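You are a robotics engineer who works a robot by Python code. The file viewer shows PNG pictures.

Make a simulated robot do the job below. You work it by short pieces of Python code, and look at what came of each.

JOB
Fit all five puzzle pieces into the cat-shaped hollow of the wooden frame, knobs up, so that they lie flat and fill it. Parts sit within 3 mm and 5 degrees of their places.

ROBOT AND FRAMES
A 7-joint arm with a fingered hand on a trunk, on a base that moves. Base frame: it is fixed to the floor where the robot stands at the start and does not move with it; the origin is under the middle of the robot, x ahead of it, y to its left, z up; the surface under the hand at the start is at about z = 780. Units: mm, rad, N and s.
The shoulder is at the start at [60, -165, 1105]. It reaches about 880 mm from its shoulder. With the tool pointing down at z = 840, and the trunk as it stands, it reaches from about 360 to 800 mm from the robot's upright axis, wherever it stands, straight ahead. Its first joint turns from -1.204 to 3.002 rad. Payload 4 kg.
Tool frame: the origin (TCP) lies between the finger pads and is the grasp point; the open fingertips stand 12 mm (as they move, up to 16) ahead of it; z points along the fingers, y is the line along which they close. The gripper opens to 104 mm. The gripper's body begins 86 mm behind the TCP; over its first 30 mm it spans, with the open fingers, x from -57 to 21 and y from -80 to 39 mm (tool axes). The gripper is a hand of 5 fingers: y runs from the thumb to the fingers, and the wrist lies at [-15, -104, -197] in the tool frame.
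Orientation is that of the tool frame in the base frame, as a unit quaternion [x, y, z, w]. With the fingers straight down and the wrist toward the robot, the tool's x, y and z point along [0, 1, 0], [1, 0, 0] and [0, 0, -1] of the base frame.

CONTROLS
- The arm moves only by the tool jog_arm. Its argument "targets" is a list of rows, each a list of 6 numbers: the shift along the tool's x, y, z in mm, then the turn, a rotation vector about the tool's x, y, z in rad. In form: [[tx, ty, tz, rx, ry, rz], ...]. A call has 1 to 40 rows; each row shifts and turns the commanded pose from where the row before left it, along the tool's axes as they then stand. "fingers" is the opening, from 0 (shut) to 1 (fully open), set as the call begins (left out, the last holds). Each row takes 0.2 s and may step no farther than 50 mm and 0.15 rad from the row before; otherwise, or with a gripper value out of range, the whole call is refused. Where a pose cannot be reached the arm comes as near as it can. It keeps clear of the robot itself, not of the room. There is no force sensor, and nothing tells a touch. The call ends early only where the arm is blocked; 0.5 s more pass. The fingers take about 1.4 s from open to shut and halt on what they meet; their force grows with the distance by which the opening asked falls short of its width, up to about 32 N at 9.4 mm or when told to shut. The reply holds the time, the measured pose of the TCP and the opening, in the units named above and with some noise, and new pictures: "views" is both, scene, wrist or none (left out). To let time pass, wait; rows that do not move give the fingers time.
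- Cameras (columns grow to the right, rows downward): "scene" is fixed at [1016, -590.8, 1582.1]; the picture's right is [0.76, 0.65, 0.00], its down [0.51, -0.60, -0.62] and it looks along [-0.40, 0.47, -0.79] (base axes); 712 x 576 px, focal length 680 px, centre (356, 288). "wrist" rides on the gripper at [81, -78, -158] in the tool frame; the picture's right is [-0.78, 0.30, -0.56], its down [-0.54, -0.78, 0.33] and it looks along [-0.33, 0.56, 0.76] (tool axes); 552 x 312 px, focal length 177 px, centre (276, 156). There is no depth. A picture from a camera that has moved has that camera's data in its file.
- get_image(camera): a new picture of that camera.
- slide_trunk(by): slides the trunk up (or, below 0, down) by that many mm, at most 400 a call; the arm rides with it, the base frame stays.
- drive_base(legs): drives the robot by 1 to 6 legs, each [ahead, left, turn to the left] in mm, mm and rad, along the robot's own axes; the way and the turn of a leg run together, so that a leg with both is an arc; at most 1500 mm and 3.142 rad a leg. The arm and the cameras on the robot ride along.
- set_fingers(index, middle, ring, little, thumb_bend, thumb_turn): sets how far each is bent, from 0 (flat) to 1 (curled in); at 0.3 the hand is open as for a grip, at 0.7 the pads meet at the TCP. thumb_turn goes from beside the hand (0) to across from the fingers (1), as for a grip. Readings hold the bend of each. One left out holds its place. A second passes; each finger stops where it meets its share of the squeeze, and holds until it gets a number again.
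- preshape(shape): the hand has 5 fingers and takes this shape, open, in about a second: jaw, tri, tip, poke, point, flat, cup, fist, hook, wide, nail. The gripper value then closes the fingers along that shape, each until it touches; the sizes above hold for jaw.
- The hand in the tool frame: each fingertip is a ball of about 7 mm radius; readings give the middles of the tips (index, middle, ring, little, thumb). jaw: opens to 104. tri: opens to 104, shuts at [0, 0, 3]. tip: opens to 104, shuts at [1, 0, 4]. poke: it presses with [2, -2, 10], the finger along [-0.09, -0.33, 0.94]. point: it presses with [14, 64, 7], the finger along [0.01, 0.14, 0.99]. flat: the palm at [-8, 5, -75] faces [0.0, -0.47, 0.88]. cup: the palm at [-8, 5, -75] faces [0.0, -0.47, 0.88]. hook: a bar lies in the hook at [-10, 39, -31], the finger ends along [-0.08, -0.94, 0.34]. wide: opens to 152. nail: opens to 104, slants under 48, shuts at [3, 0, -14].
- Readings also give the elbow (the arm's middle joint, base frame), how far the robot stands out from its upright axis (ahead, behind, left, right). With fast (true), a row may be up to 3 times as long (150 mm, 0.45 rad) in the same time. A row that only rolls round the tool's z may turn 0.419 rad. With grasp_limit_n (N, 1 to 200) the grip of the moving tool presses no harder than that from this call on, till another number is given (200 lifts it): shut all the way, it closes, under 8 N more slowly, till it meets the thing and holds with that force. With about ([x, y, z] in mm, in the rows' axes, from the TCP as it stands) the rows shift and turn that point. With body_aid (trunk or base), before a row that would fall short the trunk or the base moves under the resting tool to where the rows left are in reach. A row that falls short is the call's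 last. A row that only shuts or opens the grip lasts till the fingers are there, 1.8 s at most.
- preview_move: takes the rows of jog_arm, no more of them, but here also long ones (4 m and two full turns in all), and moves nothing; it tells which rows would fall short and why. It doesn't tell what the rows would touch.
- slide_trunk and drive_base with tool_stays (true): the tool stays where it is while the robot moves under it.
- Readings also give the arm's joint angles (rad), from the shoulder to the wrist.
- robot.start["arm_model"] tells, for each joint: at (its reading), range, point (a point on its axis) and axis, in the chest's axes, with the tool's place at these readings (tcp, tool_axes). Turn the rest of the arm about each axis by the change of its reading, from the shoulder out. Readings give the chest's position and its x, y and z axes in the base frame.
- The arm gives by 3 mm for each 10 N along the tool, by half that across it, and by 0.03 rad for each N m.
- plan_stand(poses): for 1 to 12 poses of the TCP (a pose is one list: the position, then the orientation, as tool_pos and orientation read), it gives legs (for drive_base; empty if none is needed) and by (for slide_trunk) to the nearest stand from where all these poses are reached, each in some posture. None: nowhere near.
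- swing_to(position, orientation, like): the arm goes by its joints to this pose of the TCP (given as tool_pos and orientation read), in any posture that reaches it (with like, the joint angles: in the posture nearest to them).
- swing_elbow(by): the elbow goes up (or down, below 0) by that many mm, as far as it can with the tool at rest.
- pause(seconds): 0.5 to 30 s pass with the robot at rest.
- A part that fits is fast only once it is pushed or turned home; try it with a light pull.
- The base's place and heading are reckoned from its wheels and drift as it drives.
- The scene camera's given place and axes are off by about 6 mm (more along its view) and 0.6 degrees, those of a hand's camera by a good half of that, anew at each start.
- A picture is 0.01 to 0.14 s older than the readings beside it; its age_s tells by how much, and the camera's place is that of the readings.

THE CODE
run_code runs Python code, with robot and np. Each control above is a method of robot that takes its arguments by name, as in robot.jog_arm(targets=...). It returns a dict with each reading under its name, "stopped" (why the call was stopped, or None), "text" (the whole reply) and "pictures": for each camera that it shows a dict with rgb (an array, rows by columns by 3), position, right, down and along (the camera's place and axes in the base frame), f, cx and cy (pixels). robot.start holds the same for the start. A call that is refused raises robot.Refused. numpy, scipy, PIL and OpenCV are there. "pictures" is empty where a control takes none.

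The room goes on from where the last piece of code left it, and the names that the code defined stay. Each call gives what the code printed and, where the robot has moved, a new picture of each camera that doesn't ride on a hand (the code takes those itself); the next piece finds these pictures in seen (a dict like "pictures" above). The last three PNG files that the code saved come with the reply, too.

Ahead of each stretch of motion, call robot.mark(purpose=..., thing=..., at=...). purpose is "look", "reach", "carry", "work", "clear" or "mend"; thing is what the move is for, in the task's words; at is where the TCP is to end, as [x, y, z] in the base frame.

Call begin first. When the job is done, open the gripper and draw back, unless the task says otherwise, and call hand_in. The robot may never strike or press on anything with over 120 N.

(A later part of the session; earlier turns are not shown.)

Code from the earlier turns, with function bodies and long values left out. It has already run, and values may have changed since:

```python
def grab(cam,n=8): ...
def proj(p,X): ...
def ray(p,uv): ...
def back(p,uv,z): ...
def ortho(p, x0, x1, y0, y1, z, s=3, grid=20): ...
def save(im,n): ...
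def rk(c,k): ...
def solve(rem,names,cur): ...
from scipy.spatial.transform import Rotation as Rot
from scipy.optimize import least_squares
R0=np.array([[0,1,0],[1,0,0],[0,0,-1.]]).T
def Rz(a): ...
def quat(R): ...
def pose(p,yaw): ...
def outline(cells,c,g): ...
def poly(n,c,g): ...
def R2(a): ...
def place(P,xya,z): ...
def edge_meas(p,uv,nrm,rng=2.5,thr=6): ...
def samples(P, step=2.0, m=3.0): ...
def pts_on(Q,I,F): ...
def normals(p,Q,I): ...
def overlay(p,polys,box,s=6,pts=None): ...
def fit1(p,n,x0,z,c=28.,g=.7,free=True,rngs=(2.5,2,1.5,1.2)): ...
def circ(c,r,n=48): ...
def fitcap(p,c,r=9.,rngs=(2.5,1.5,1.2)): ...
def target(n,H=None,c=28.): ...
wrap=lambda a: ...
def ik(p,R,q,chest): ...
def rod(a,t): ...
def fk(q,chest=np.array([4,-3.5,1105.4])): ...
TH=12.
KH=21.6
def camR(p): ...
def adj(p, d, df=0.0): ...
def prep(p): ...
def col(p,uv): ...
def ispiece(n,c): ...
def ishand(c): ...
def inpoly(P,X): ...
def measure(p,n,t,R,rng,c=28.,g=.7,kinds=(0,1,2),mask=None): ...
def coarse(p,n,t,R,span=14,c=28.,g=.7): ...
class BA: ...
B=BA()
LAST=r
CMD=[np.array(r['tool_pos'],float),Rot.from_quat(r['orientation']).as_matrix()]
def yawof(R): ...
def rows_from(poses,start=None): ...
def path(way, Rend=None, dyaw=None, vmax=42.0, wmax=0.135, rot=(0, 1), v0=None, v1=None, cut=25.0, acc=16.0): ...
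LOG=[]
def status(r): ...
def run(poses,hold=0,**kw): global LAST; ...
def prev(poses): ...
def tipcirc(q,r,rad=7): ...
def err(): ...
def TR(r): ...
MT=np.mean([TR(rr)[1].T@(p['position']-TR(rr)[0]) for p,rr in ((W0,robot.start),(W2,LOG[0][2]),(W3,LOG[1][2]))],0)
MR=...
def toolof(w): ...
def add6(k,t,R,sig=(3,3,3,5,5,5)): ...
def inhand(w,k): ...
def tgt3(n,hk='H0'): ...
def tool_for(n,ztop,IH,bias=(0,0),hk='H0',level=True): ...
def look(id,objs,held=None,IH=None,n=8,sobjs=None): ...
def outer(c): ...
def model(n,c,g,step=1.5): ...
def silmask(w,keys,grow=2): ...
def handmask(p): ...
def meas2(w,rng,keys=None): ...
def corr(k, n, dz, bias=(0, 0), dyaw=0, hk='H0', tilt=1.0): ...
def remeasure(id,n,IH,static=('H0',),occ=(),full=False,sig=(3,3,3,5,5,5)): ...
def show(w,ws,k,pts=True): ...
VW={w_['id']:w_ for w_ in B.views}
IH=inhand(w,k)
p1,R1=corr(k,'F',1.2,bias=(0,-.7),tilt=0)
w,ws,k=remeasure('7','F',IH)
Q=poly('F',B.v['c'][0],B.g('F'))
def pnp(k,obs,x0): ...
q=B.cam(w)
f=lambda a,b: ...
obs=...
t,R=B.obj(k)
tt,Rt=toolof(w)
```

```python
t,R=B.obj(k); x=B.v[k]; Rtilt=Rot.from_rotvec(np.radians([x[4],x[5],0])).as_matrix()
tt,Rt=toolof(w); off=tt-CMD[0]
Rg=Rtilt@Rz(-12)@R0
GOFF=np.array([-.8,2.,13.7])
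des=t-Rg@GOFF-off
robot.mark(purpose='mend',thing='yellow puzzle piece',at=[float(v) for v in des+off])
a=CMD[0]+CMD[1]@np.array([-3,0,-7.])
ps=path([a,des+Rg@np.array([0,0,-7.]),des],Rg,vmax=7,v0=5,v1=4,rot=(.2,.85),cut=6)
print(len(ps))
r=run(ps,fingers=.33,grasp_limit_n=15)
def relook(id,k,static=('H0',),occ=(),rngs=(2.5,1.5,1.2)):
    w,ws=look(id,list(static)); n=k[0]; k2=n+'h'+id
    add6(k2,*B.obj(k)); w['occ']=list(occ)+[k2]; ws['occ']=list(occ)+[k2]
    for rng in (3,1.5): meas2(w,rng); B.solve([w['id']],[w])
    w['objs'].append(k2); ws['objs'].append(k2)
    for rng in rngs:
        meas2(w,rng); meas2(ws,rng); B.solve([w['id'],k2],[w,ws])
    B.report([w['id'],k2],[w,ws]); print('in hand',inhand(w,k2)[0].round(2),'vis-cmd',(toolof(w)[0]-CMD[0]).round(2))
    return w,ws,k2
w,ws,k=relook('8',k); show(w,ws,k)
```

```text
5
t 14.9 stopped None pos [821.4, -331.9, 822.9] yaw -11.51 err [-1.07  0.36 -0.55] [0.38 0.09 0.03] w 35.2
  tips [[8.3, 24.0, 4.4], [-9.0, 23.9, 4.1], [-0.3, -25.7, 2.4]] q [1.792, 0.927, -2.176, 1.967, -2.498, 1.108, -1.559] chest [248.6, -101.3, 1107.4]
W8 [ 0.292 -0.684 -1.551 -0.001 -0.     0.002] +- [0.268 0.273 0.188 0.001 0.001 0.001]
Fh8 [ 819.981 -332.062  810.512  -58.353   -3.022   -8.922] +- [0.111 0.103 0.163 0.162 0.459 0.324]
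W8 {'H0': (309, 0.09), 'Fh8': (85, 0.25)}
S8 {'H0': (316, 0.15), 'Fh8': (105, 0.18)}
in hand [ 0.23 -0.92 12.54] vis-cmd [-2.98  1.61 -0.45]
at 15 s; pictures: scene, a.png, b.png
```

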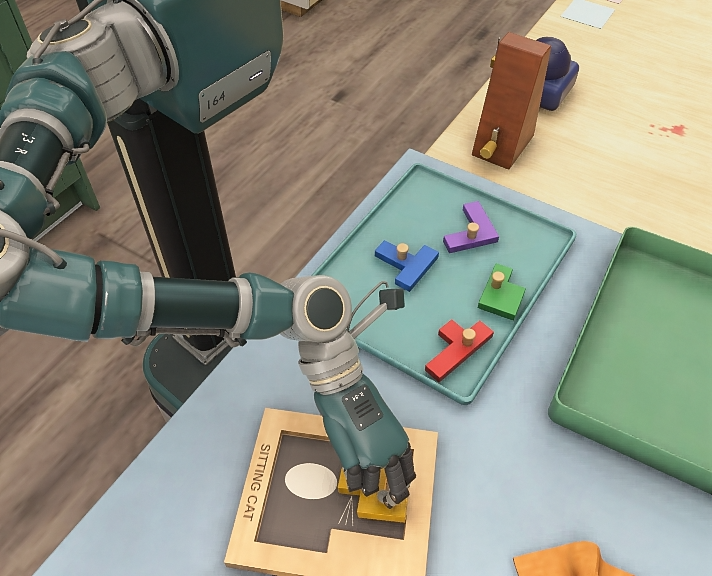

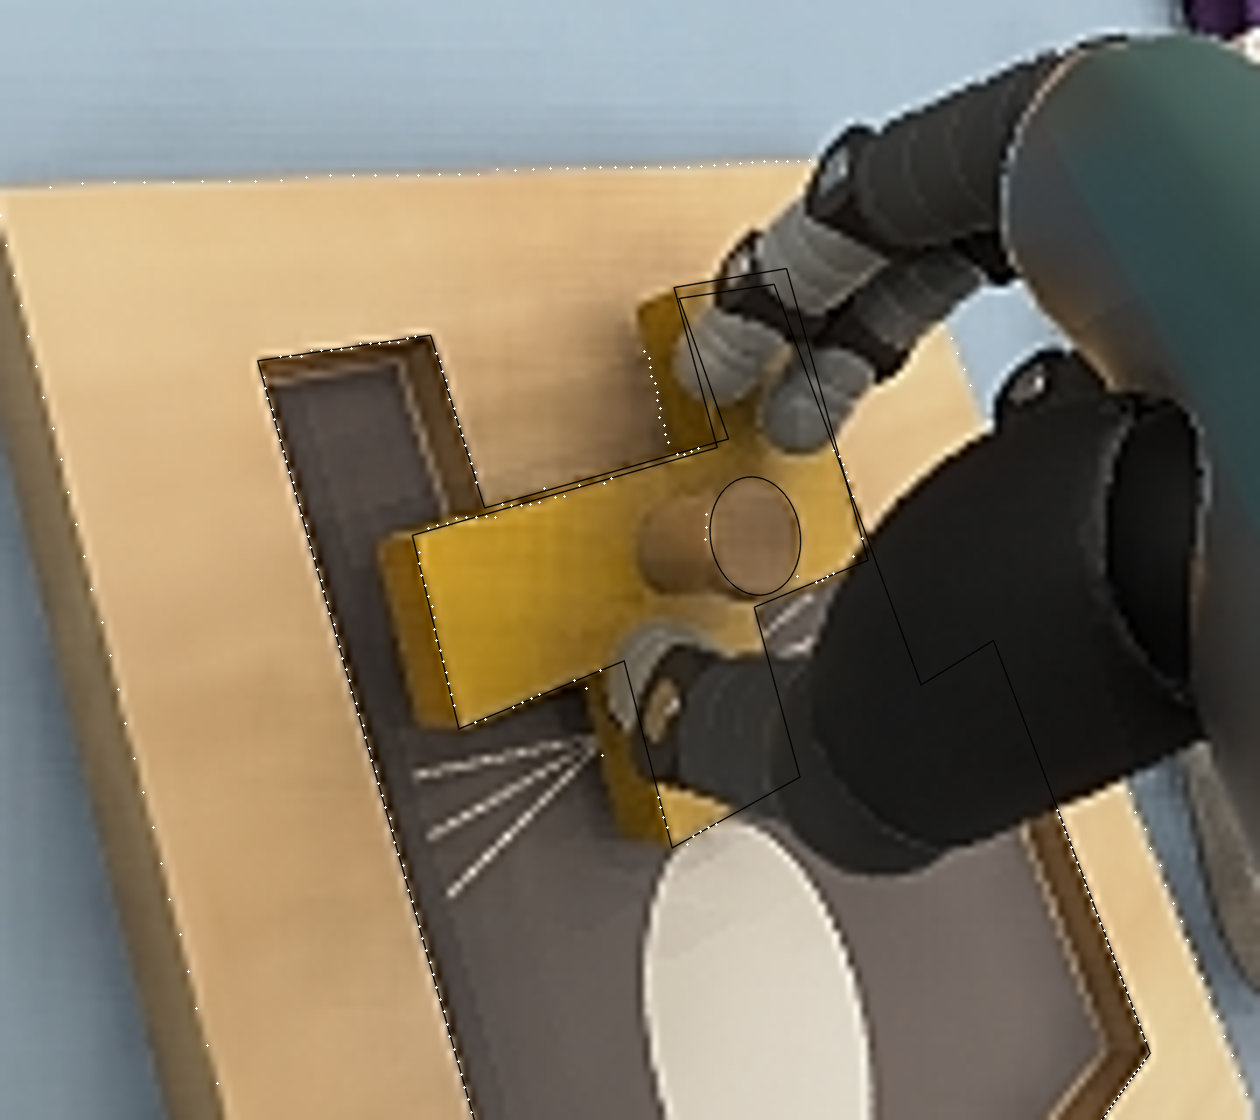

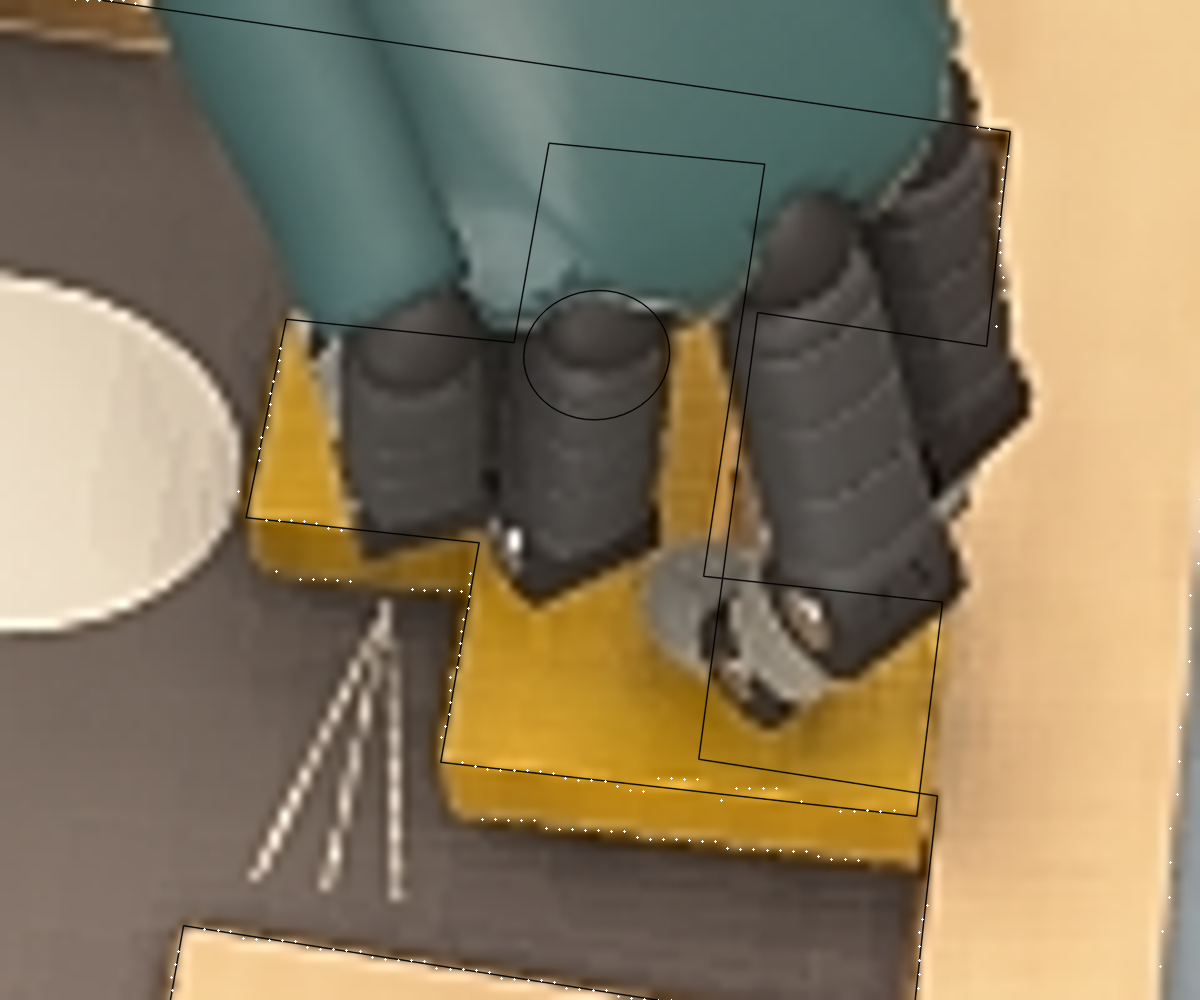

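```python
t,R=B.obj(k); x=B.v[k]; Rtilt=Rot.from_rotvec(np.radians([x[4],x[5],0])).as_matrix()
tt,Rt=toolof(w); off=tt-CMD[0]
Rg=Rtilt@Rz(-12)@R0
GOFF=np.array([-.8,1.5,13.7])
des=t-Rg@GOFF-off
r=run(path([des],Rg,vmax=5))
r=run([],hold=1,fingers=.05)
print(r['bend'])
w,ws,k=relook('9',k); show(w,ws,k)
```

```text
t 15.6 stopped None pos [817.3, -330.3, 823.1] yaw -12.22 err [-2.26  1.57 -1.11] [ 0.16  0.08 -0.29] w 35.2
  tips [[8.3, 24.0, 4.4], [-9.0, 23.9, 4.1], [-0.3, -25.7, 2.4]] q [1.773, 1.002, -2.159, 2.0, -2.559, 1.03, -1.506] chest [248.6, -101.2, 1107.4]
t 16.9 stopped None pos [817.5, -330.6, 823.4] yaw -12.07 err [-2.06  1.27 -0.81] [ 0.22 -0.01 -0.12] w 11.0
  tips [[7.6, 8.9, 3.0], [-9.3, 9.7, 4.6], [0.0, -12.0, 1.7]] q [1.773, 1.002, -2.157, 2.0, -2.56, 1.03, -1.508] chest [248.3, -101.4, 1107.4]
[0.7, 0.68, 0.98, 0.99, 0.65, 1.0]
W9 [-0.754 -0.835 -0.963  0.    -0.003  0.002] +- [0.269 0.295 0.176 0.001 0.001 0.001]
Fh9 [ 820.427 -332.514  812.119  -58.646   -0.843   -6.623] +- [0.13  0.143 0.173 0.171 0.523 0.421]
W9 {'H0': (319, 0.09), 'Fh9': (95, 0.18)}
S9 {'H0': (317, 0.15), 'Fh9': (70, 0.12)}
in hand [-0.6   2.28 12.39] vis-cmd [-3.12  1.02 -0.25]
at 17 s; pictures: scene, a.png, b.png
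```

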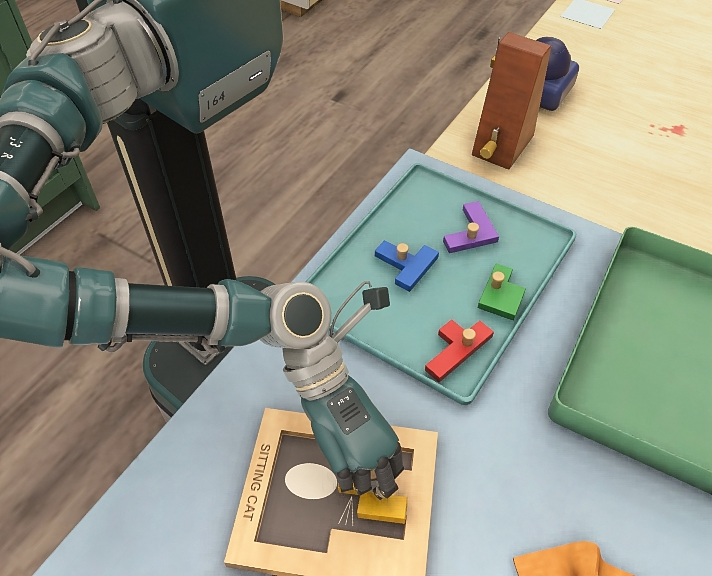

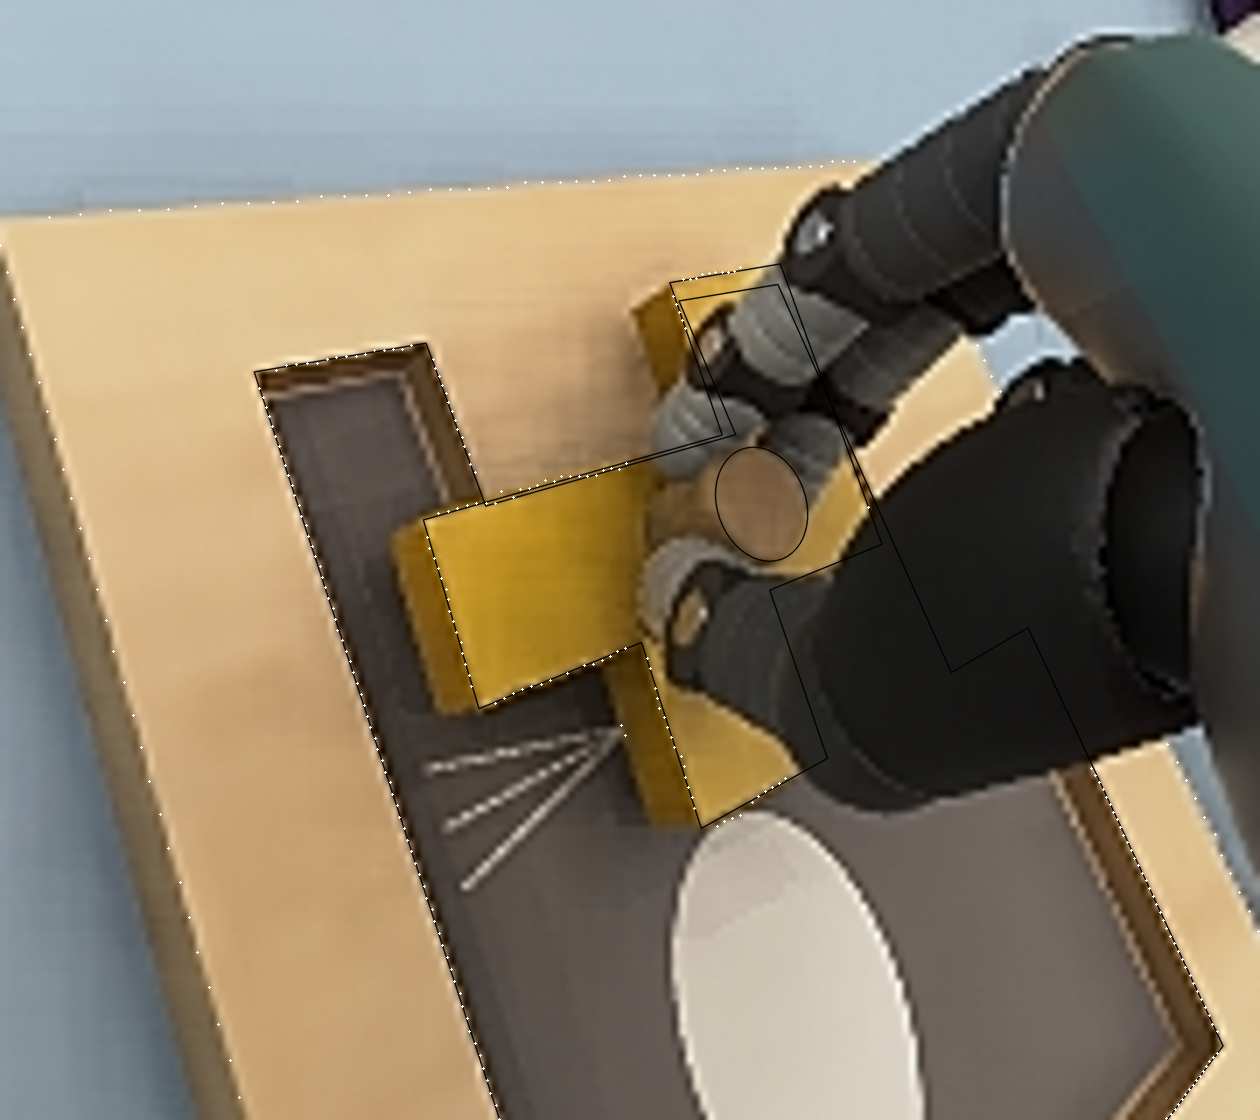

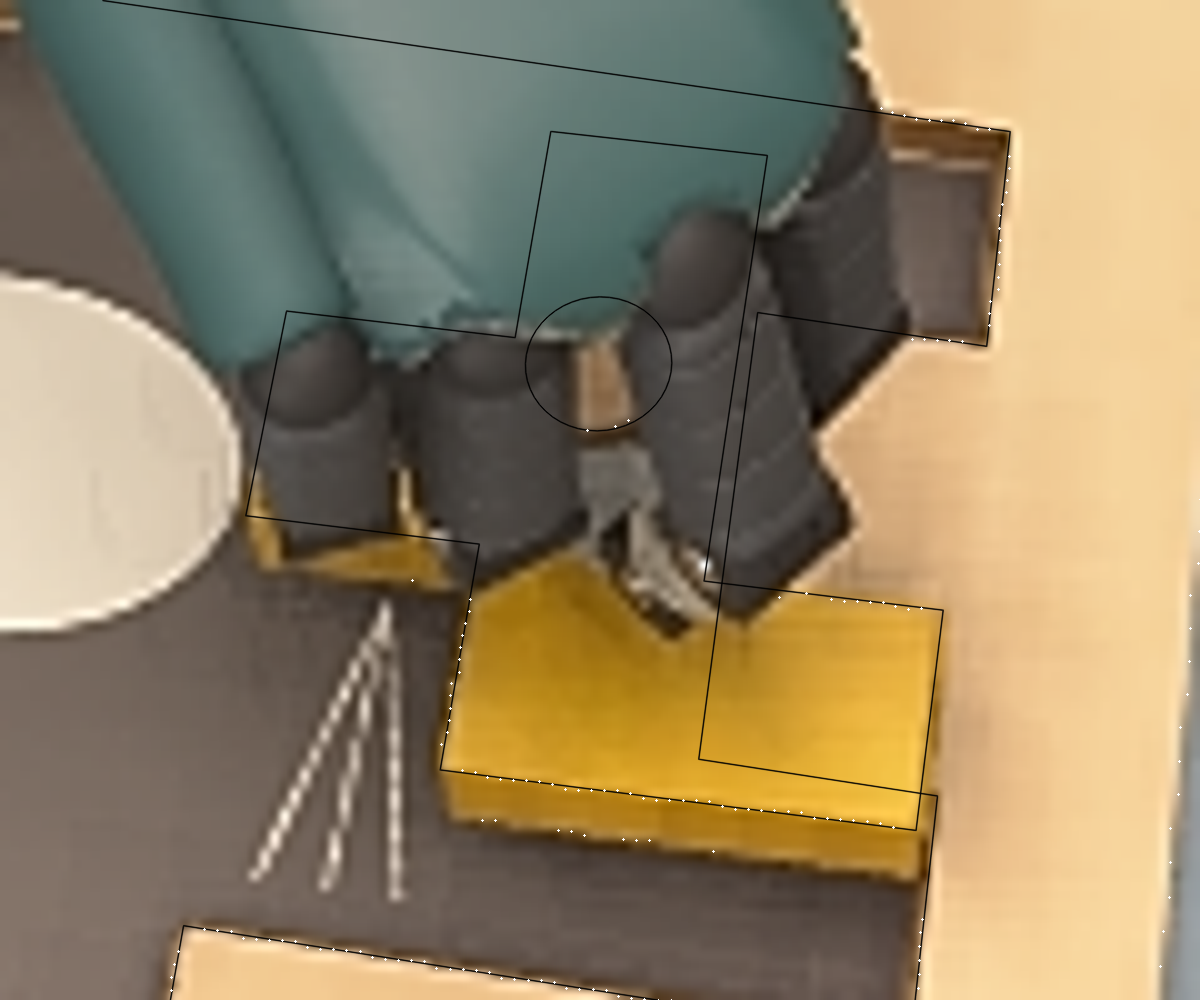

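```python
IH=inhand(w,k)
p1,R1=corr(k,'F',2.0,bias=(0,-.7))
robot.mark(purpose='carry',thing='yellow puzzle piece',at=[float(p1[0]-3),float(p1[1]+1),815.])
r=run(path([CMD[0]+.4*(p1-CMD[0])+[0,0,3],p1],R1,vmax=7,v0=5,v1=4))
print(r['bend'])
w,ws,k=remeasure('10','F',IH); show(w,ws,k); corr(k,'F',1.2);
t,R=toolof(w); print('vis-cmd',(t-CMD[0]).round(2))
```

```text
bottom off (u,v,z): [-15.81   0.17] -0.87 yaw -0.55 tilt [-0.84 -6.62]
t 18.0 stopped None pos [826.7, -345.3, 826.8] yaw -11.57 err [-3.26  0.8  -0.4 ] [ 0.08  0.33 -0.27] w 10.0
  tips [[8.6, 7.8, 3.2], [-9.3, 9.7, 4.6], [0.0, -12.0, 1.7]] q [1.826, 0.984, -2.164, 1.89, -2.316, 0.965, -1.709] chest [248.6, -101.5, 1107.4]
[0.7, 0.68, 1.0, 1.0, 0.65, 1.0]
W10 [-1.184 -0.656 -0.444  0.003 -0.003  0.003] +- [0.299 0.288 0.184 0.001 0.001 0.001]
Fh10 [ 828.496 -345.655  814.751  -59.213    0.869    0.943] +- [0.109 0.132 0.199 0.157 0.539 0.427]
W10 {'H0': (276, 0.1), 'Fh10': (119, 0.21)}
S10 {'H0': (270, 0.15), 'Fh10': (64, 0.14)}
in hand [-0.84  1.8  12.37]
bottom off (u,v,z): [-1.53 -1.08] 1.68 yaw -1.11 tilt [0.87 0.94]
vis-cmd [-3.54  2.08 -0.2 ]
at 18 s; pictures: scene, a.png, b.png
```

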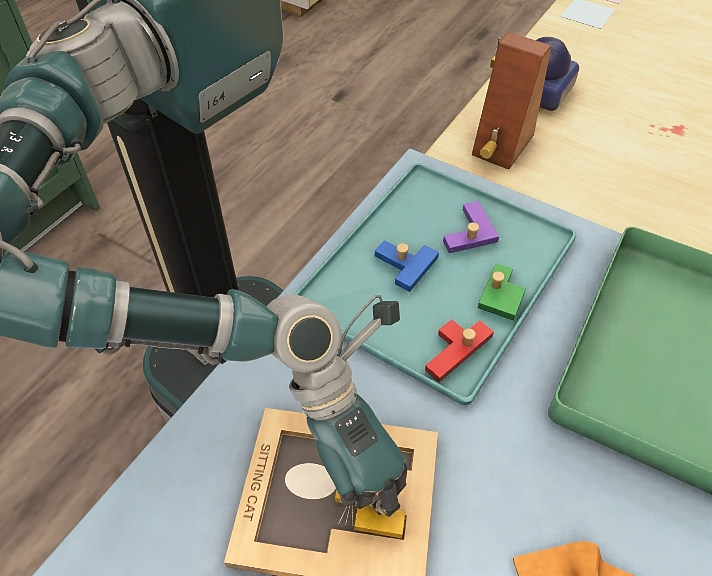

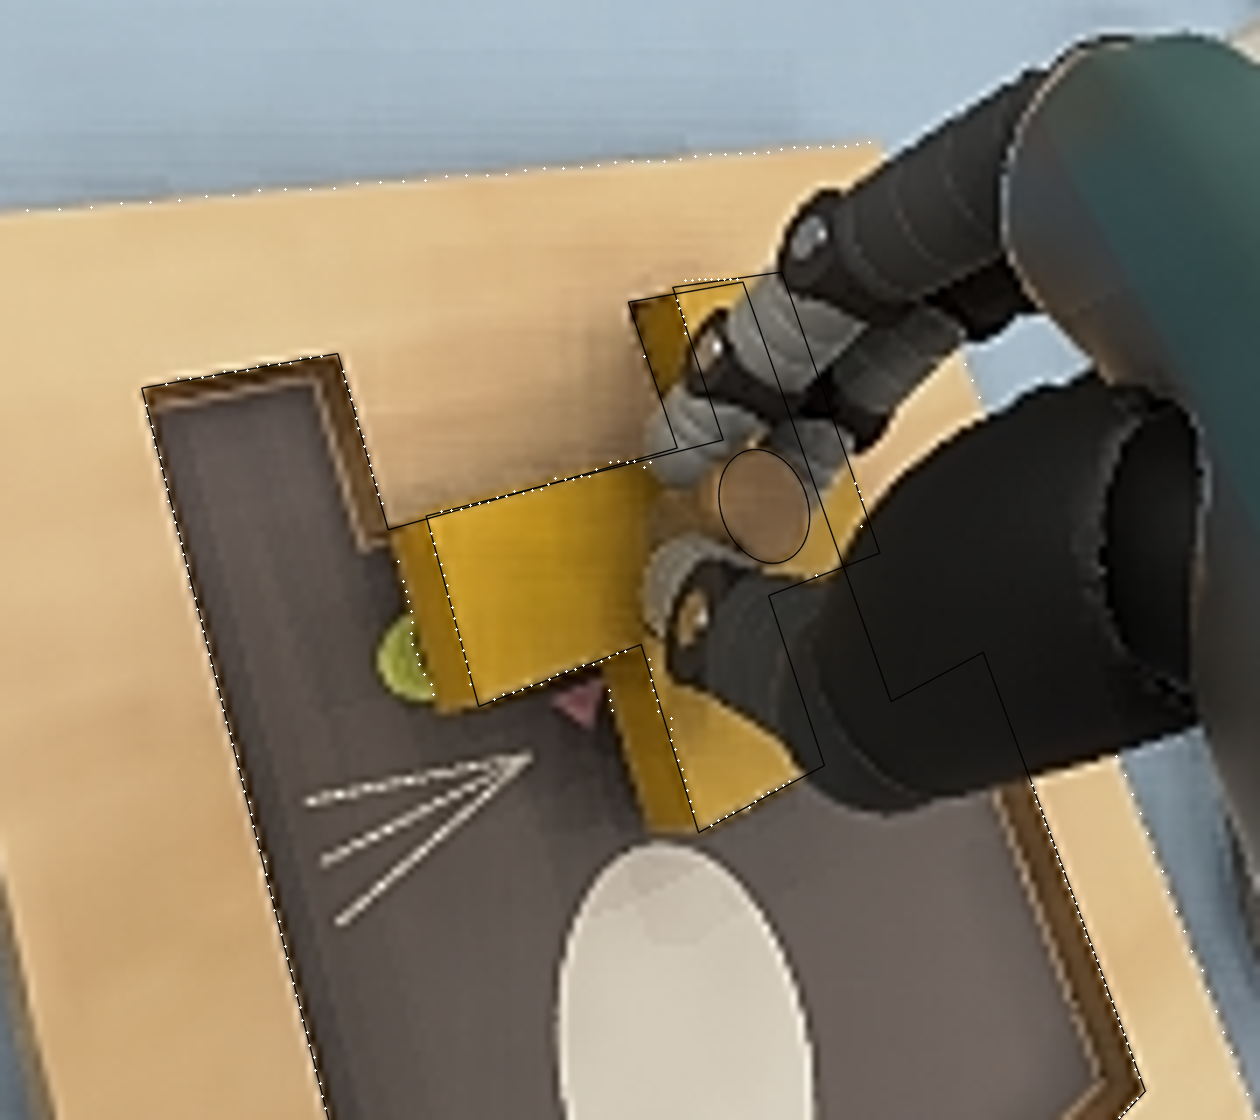

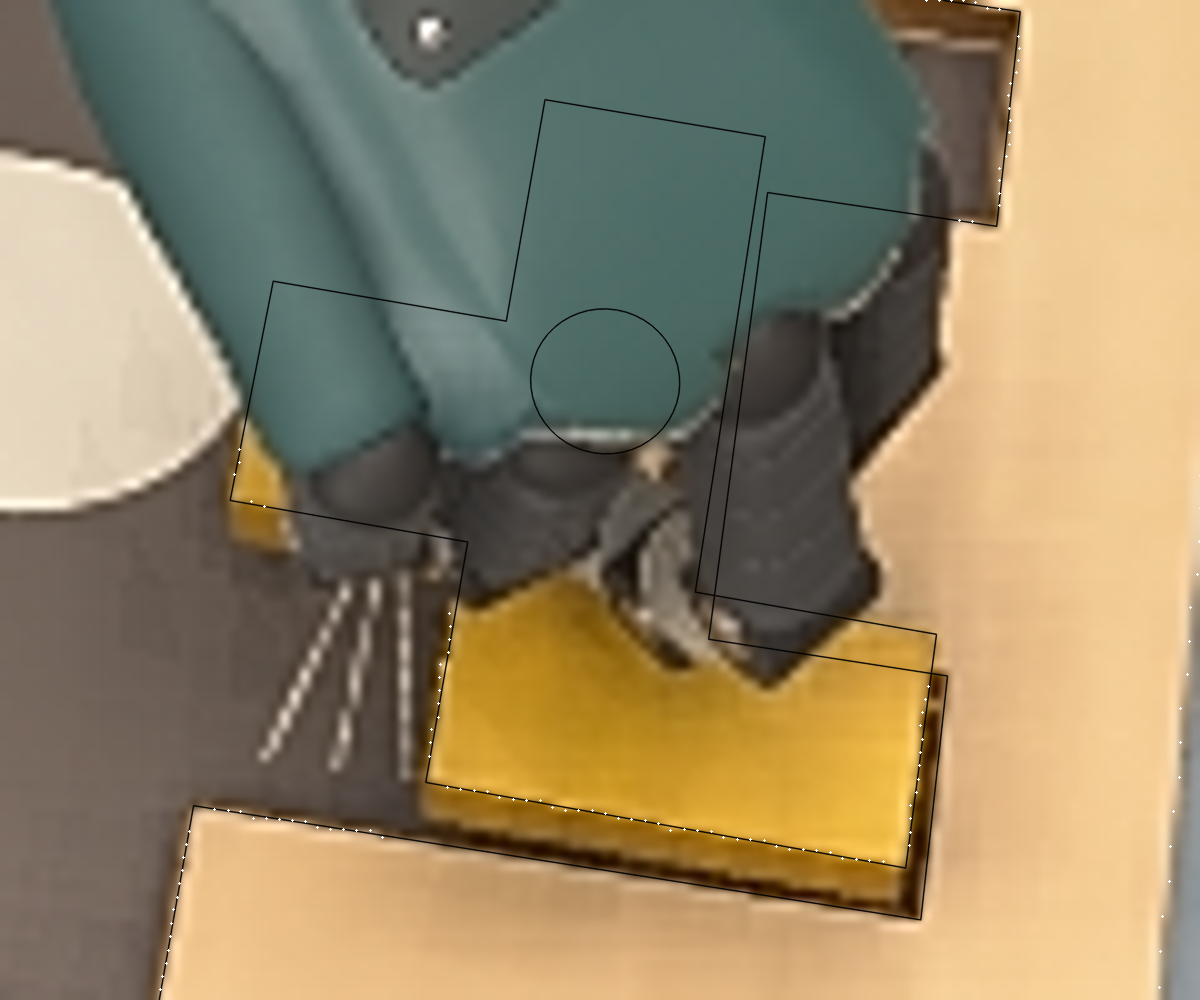

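```python
IH=inhand(w,k)
p1,R1=corr(k,'F',0.3,bias=(-.45,-.85),tilt=.5)
r=run(path([p1],R1,vmax=5))
print(r['bend'])
w,ws,k=remeasure('11','F',IH); show(w,ws,k); corr(k,'F',1.2);
t,R=toolof(w); print('vis-cmd',(t-CMD[0]).round(2))
```

```text
bottom off (u,v,z): [-1.53 -1.08] 1.68 yaw -1.11 tilt [0.87 0.94]
t 18.5 stopped None pos [827.9, -345.5, 827.1] yaw -10.50 err [-2.63  1.19  1.27] [ 0.04  0.47 -0.33] w 10.0
  tips [[8.6, 7.8, 3.2], [-9.3, 9.7, 4.6], [0.0, -12.0, 1.7]] q [1.822, 0.986, -2.166, 1.89, -2.328, 0.953, -1.717] chest [248.6, -101.4, 1107.4]
[0.7, 0.68, 1.0, 1.0, 0.65, 1.0]
W11 [-0.288 -0.666 -1.527 -0.004 -0.001  0.006] +- [0.3   0.288 0.184 0.001 0.001 0.001]
Fh11 [ 828.954 -346.766  814.772  -58.686    0.087    0.833] +- [0.107 0.129 0.198 0.153 0.519 0.415]
W11 {'H0': (275, 0.1), 'Fh11': (112, 0.18)}
S11 {'H0': (268, 0.15), 'Fh11': (69, 0.14)}
in hand [-0.92  2.01 12.61]
bottom off (u,v,z): [-0.2  -1.35] 1.7 yaw -0.59 tilt [0.09 0.83]
vis-cmd [-3.91  1.72  1.4 ]
at 18 s; pictures: scene, a.png, b.png
```

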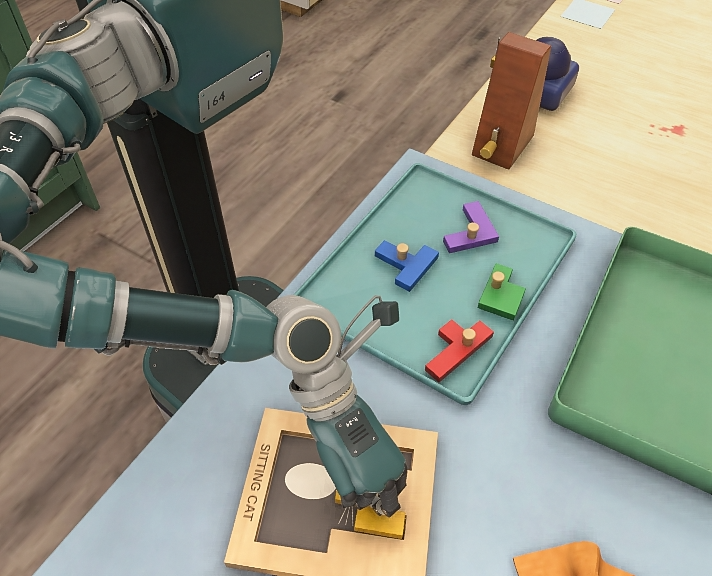

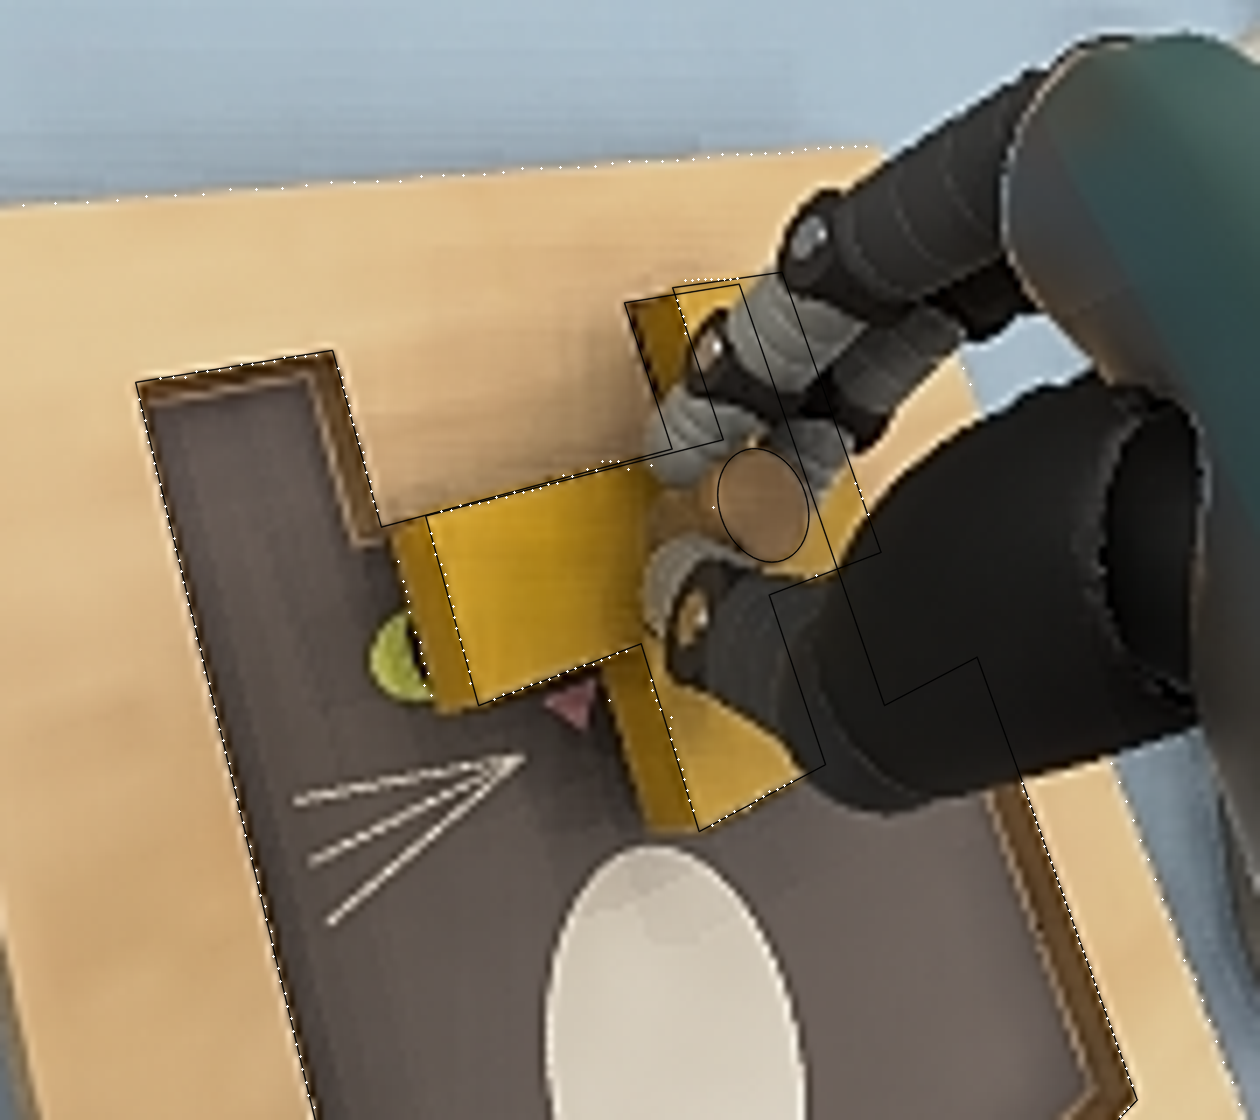

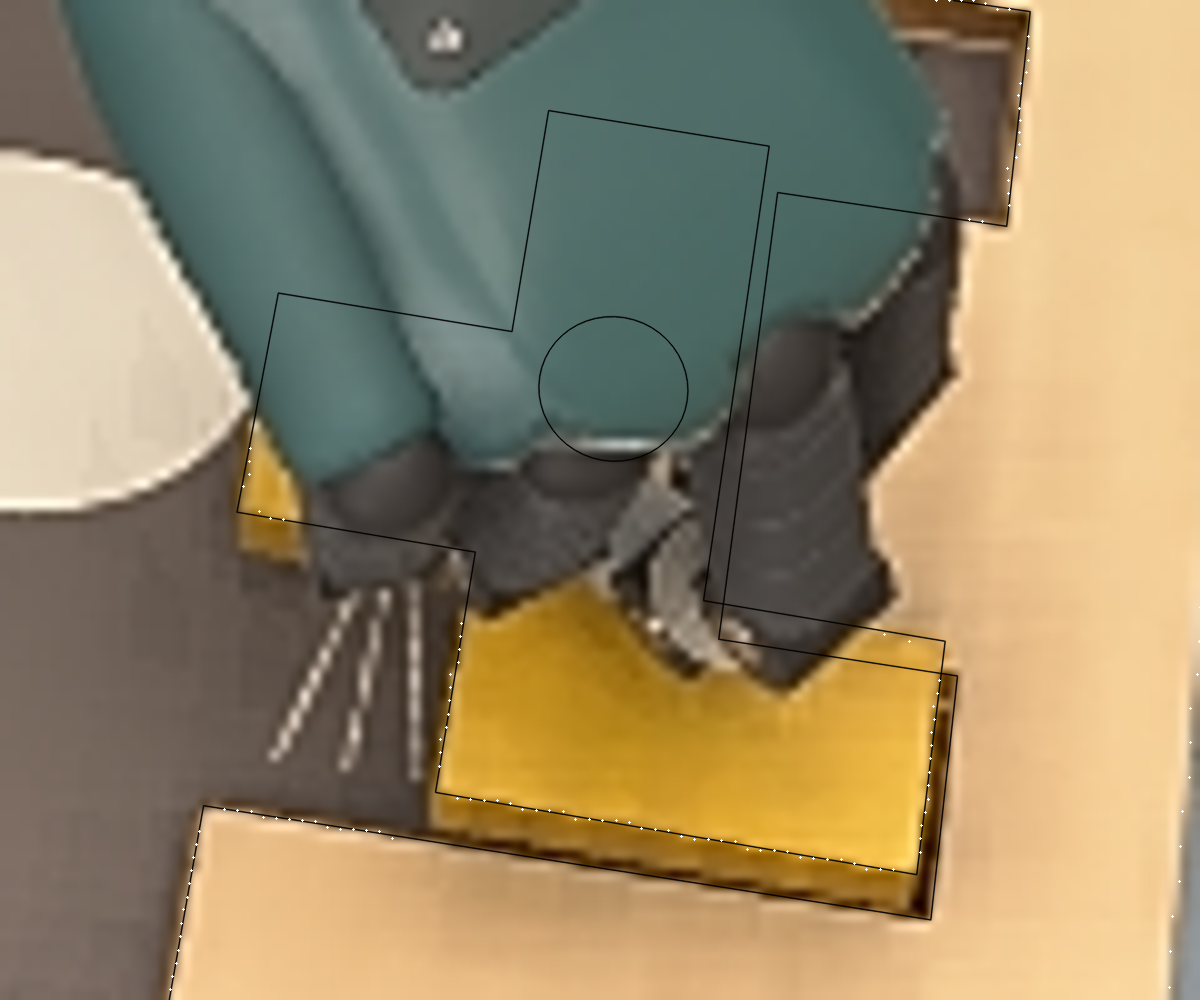

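```python
IH=inhand(w,k)
r=run(path([CMD[0]+[0,0,-6]],vmax=3))
print(r['bend'])
w,ws,k=remeasure('12','F',IH); show(w,ws,k); corr(k,'F',1.2);
t,R=toolof(w); print('vis-cmd',(t-CMD[0]).round(2))
```

```text
t 19.1 stopped None pos [827.6, -345.8, 819.5] yaw -10.34 err [-2.93  0.89 -0.33] [ 0.19  0.45 -0.16] w 10.0
  tips [[8.6, 7.8, 3.2], [-9.3, 9.7, 4.6], [0.0, -12.0, 1.7]] q [1.806, 0.984, -2.168, 1.883, -2.344, 0.944, -1.709] chest [248.6, -101.5, 1107.4]
[0.7, 0.68, 1.0, 1.0, 0.65, 1.0]
W12 [ 0.234  0.007 -1.783 -0.001 -0.001  0.   ] +- [0.294 0.286 0.184 0.001 0.001 0.001]
Fh12 [ 829.204 -346.652  808.761  -58.373    0.798    0.939] +- [0.111 0.134 0.196 0.162 0.525 0.423]
W12 {'H0': (275, 0.12), 'Fh12': (104, 0.18)}
S12 {'H0': (272, 0.16), 'Fh12': (64, 0.16)}
in hand [-0.6   1.72 11.87]
bottom off (u,v,z): [-0.3  -1.01] -4.31 yaw -0.27 tilt [0.8  0.94]
vis-cmd [-3.4   1.44  0.68]
at 19 s; pictures: scene, a.png, b.png
```

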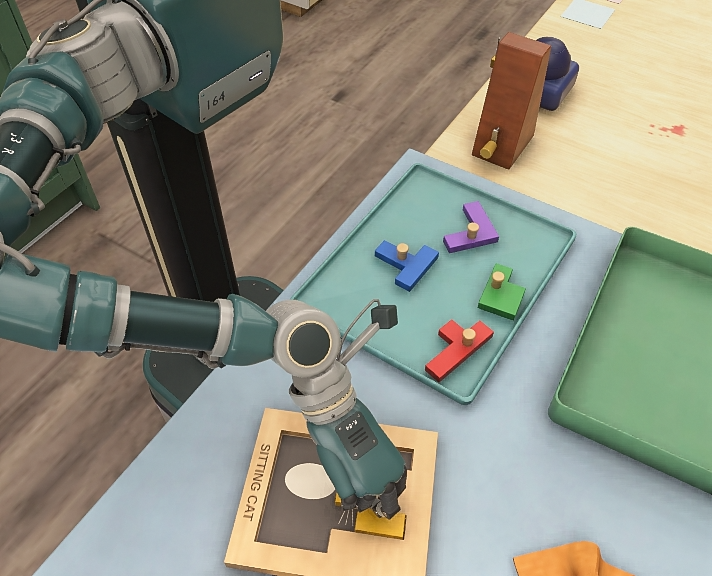

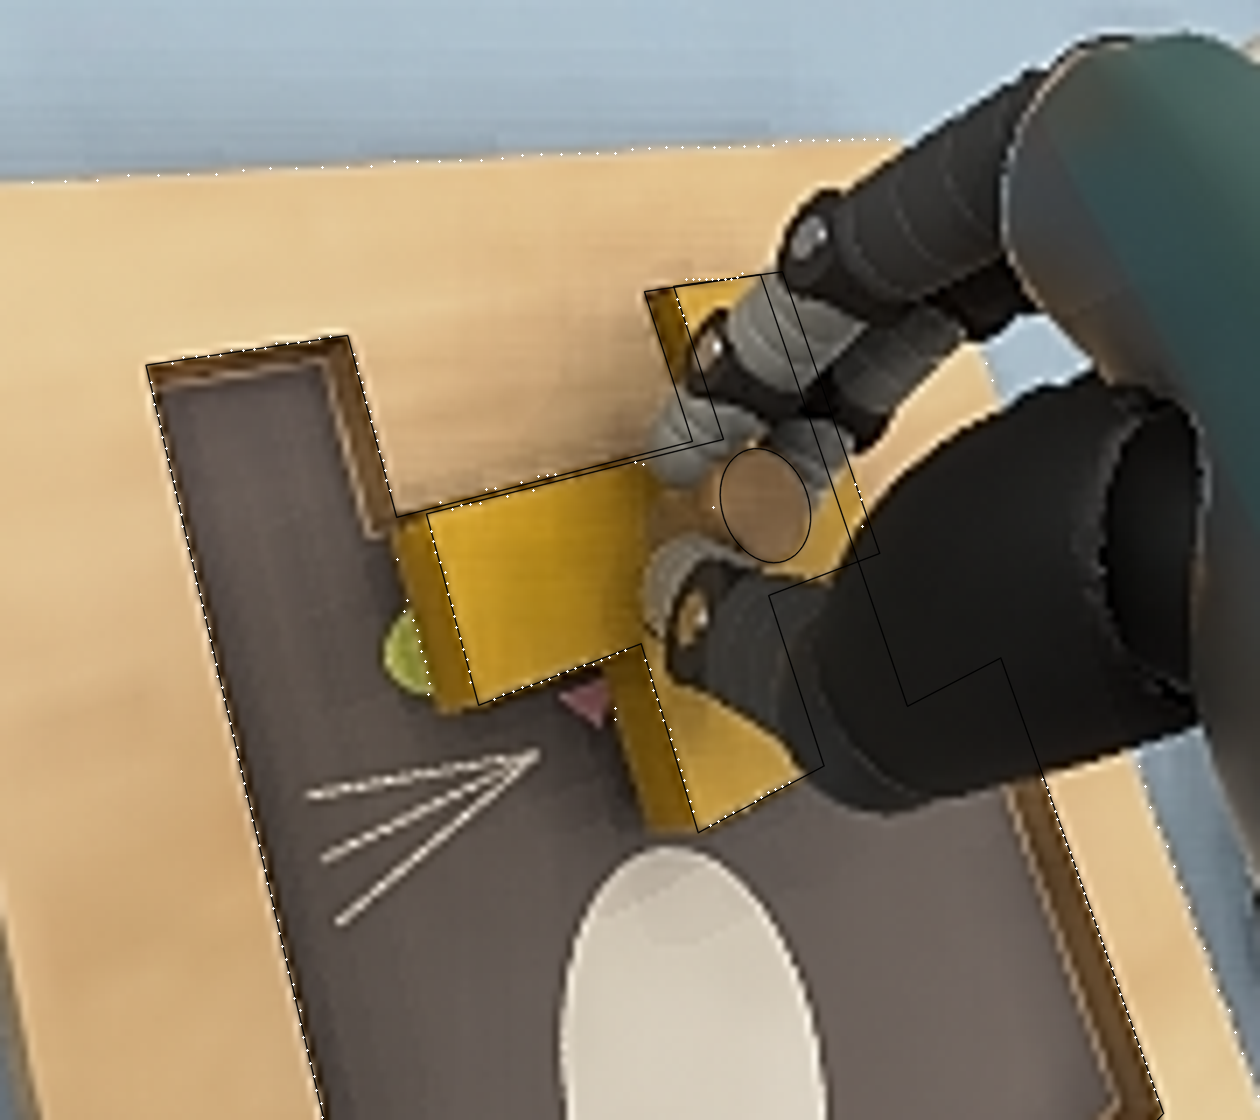

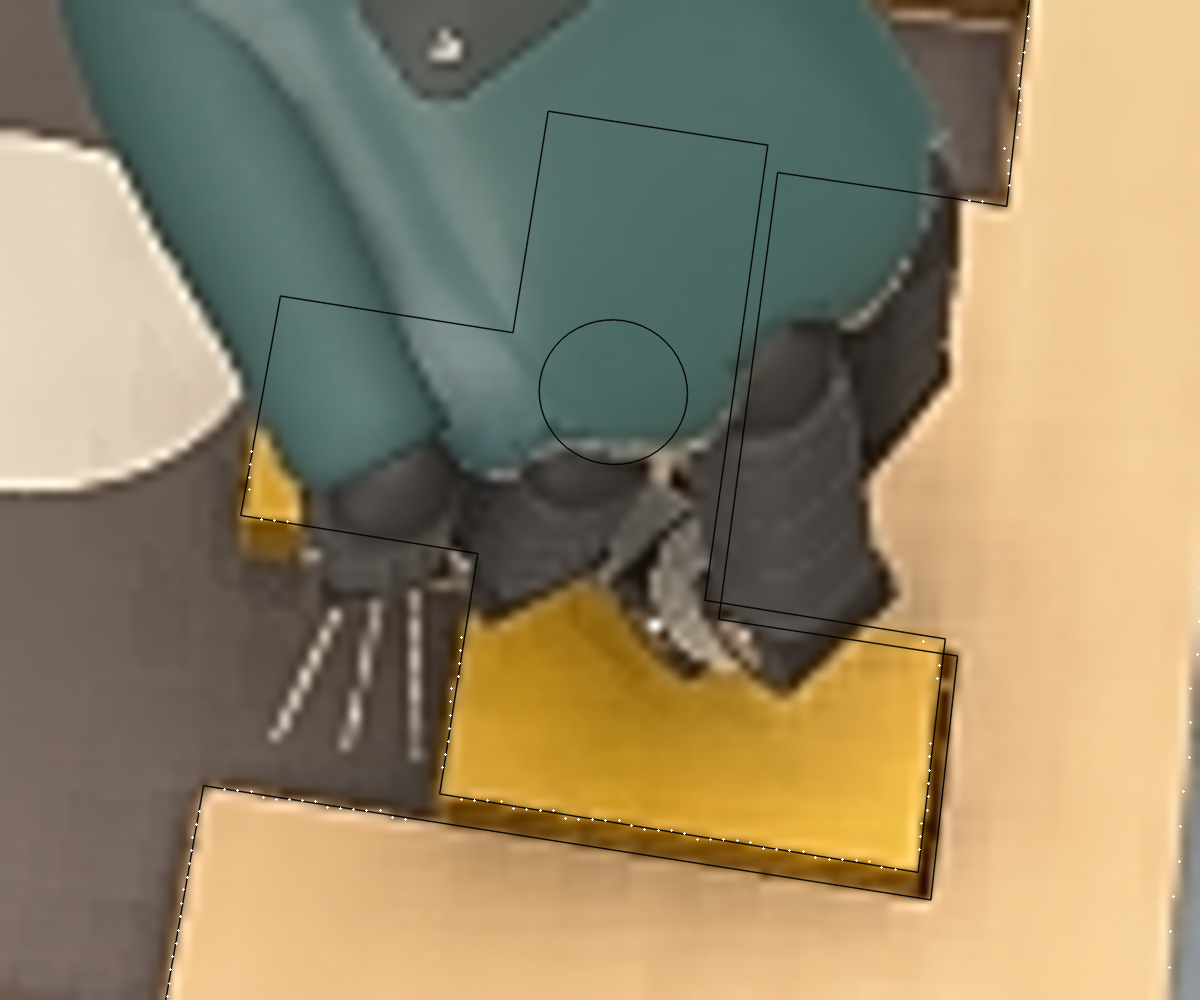

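```python
IH=inhand(w,k)
p1,R1=corr(k,'F',-9.8,bias=(0.05,.45),tilt=1)
r=run(path([CMD[0]+(p1-CMD[0])*[1,1,.5],p1],R1,vmax=3,cut=2))
w,ws,k=remeasure('13','F',IH); show(w,ws,k); corr(k,'F',1.2);
t,R=toolof(w); print('vis-cmd',(t-CMD[0]).round(2))
```

```text
bottom off (u,v,z): [-0.3  -1.01] -4.31 yaw -0.27 tilt [0.8  0.94]
t 20.0 stopped None pos [829.1, -346.8, 815.4] yaw -9.90 err [-2.48 -0.91  1.03] [ 0.12 -0.07 -0.03] w 9.8
  tips [[8.6, 7.8, 3.2], [-8.3, 9.7, 3.3], [0.0, -12.0, 1.7]] q [1.787, 0.981, -2.168, 1.89, -2.403, 0.946, -1.677] chest [248.8, -102.3, 1107.8]
W13 [ 0.213 -0.926 -0.685  0.001 -0.001  0.002] +- [0.279 0.277 0.168 0.001 0.001 0.001]
Fh13 [ 830.772 -346.231  804.787  -57.949    0.159    0.122] +- [0.114 0.134 0.179 0.173 0.495 0.401]
W13 {'H0': (294, 0.12), 'Fh13': (108, 0.13)}
S13 {'H0': (272, 0.15), 'Fh13': (67, 0.16)}
in hand [-0.62  1.78 11.68]
bottom off (u,v,z): [0.37 0.62] -8.29 yaw 0.15 tilt [0.16 0.12]
vis-cmd [-3.25  1.23  1.89]
at 20 s; pictures: scene, a.png, b.png
```

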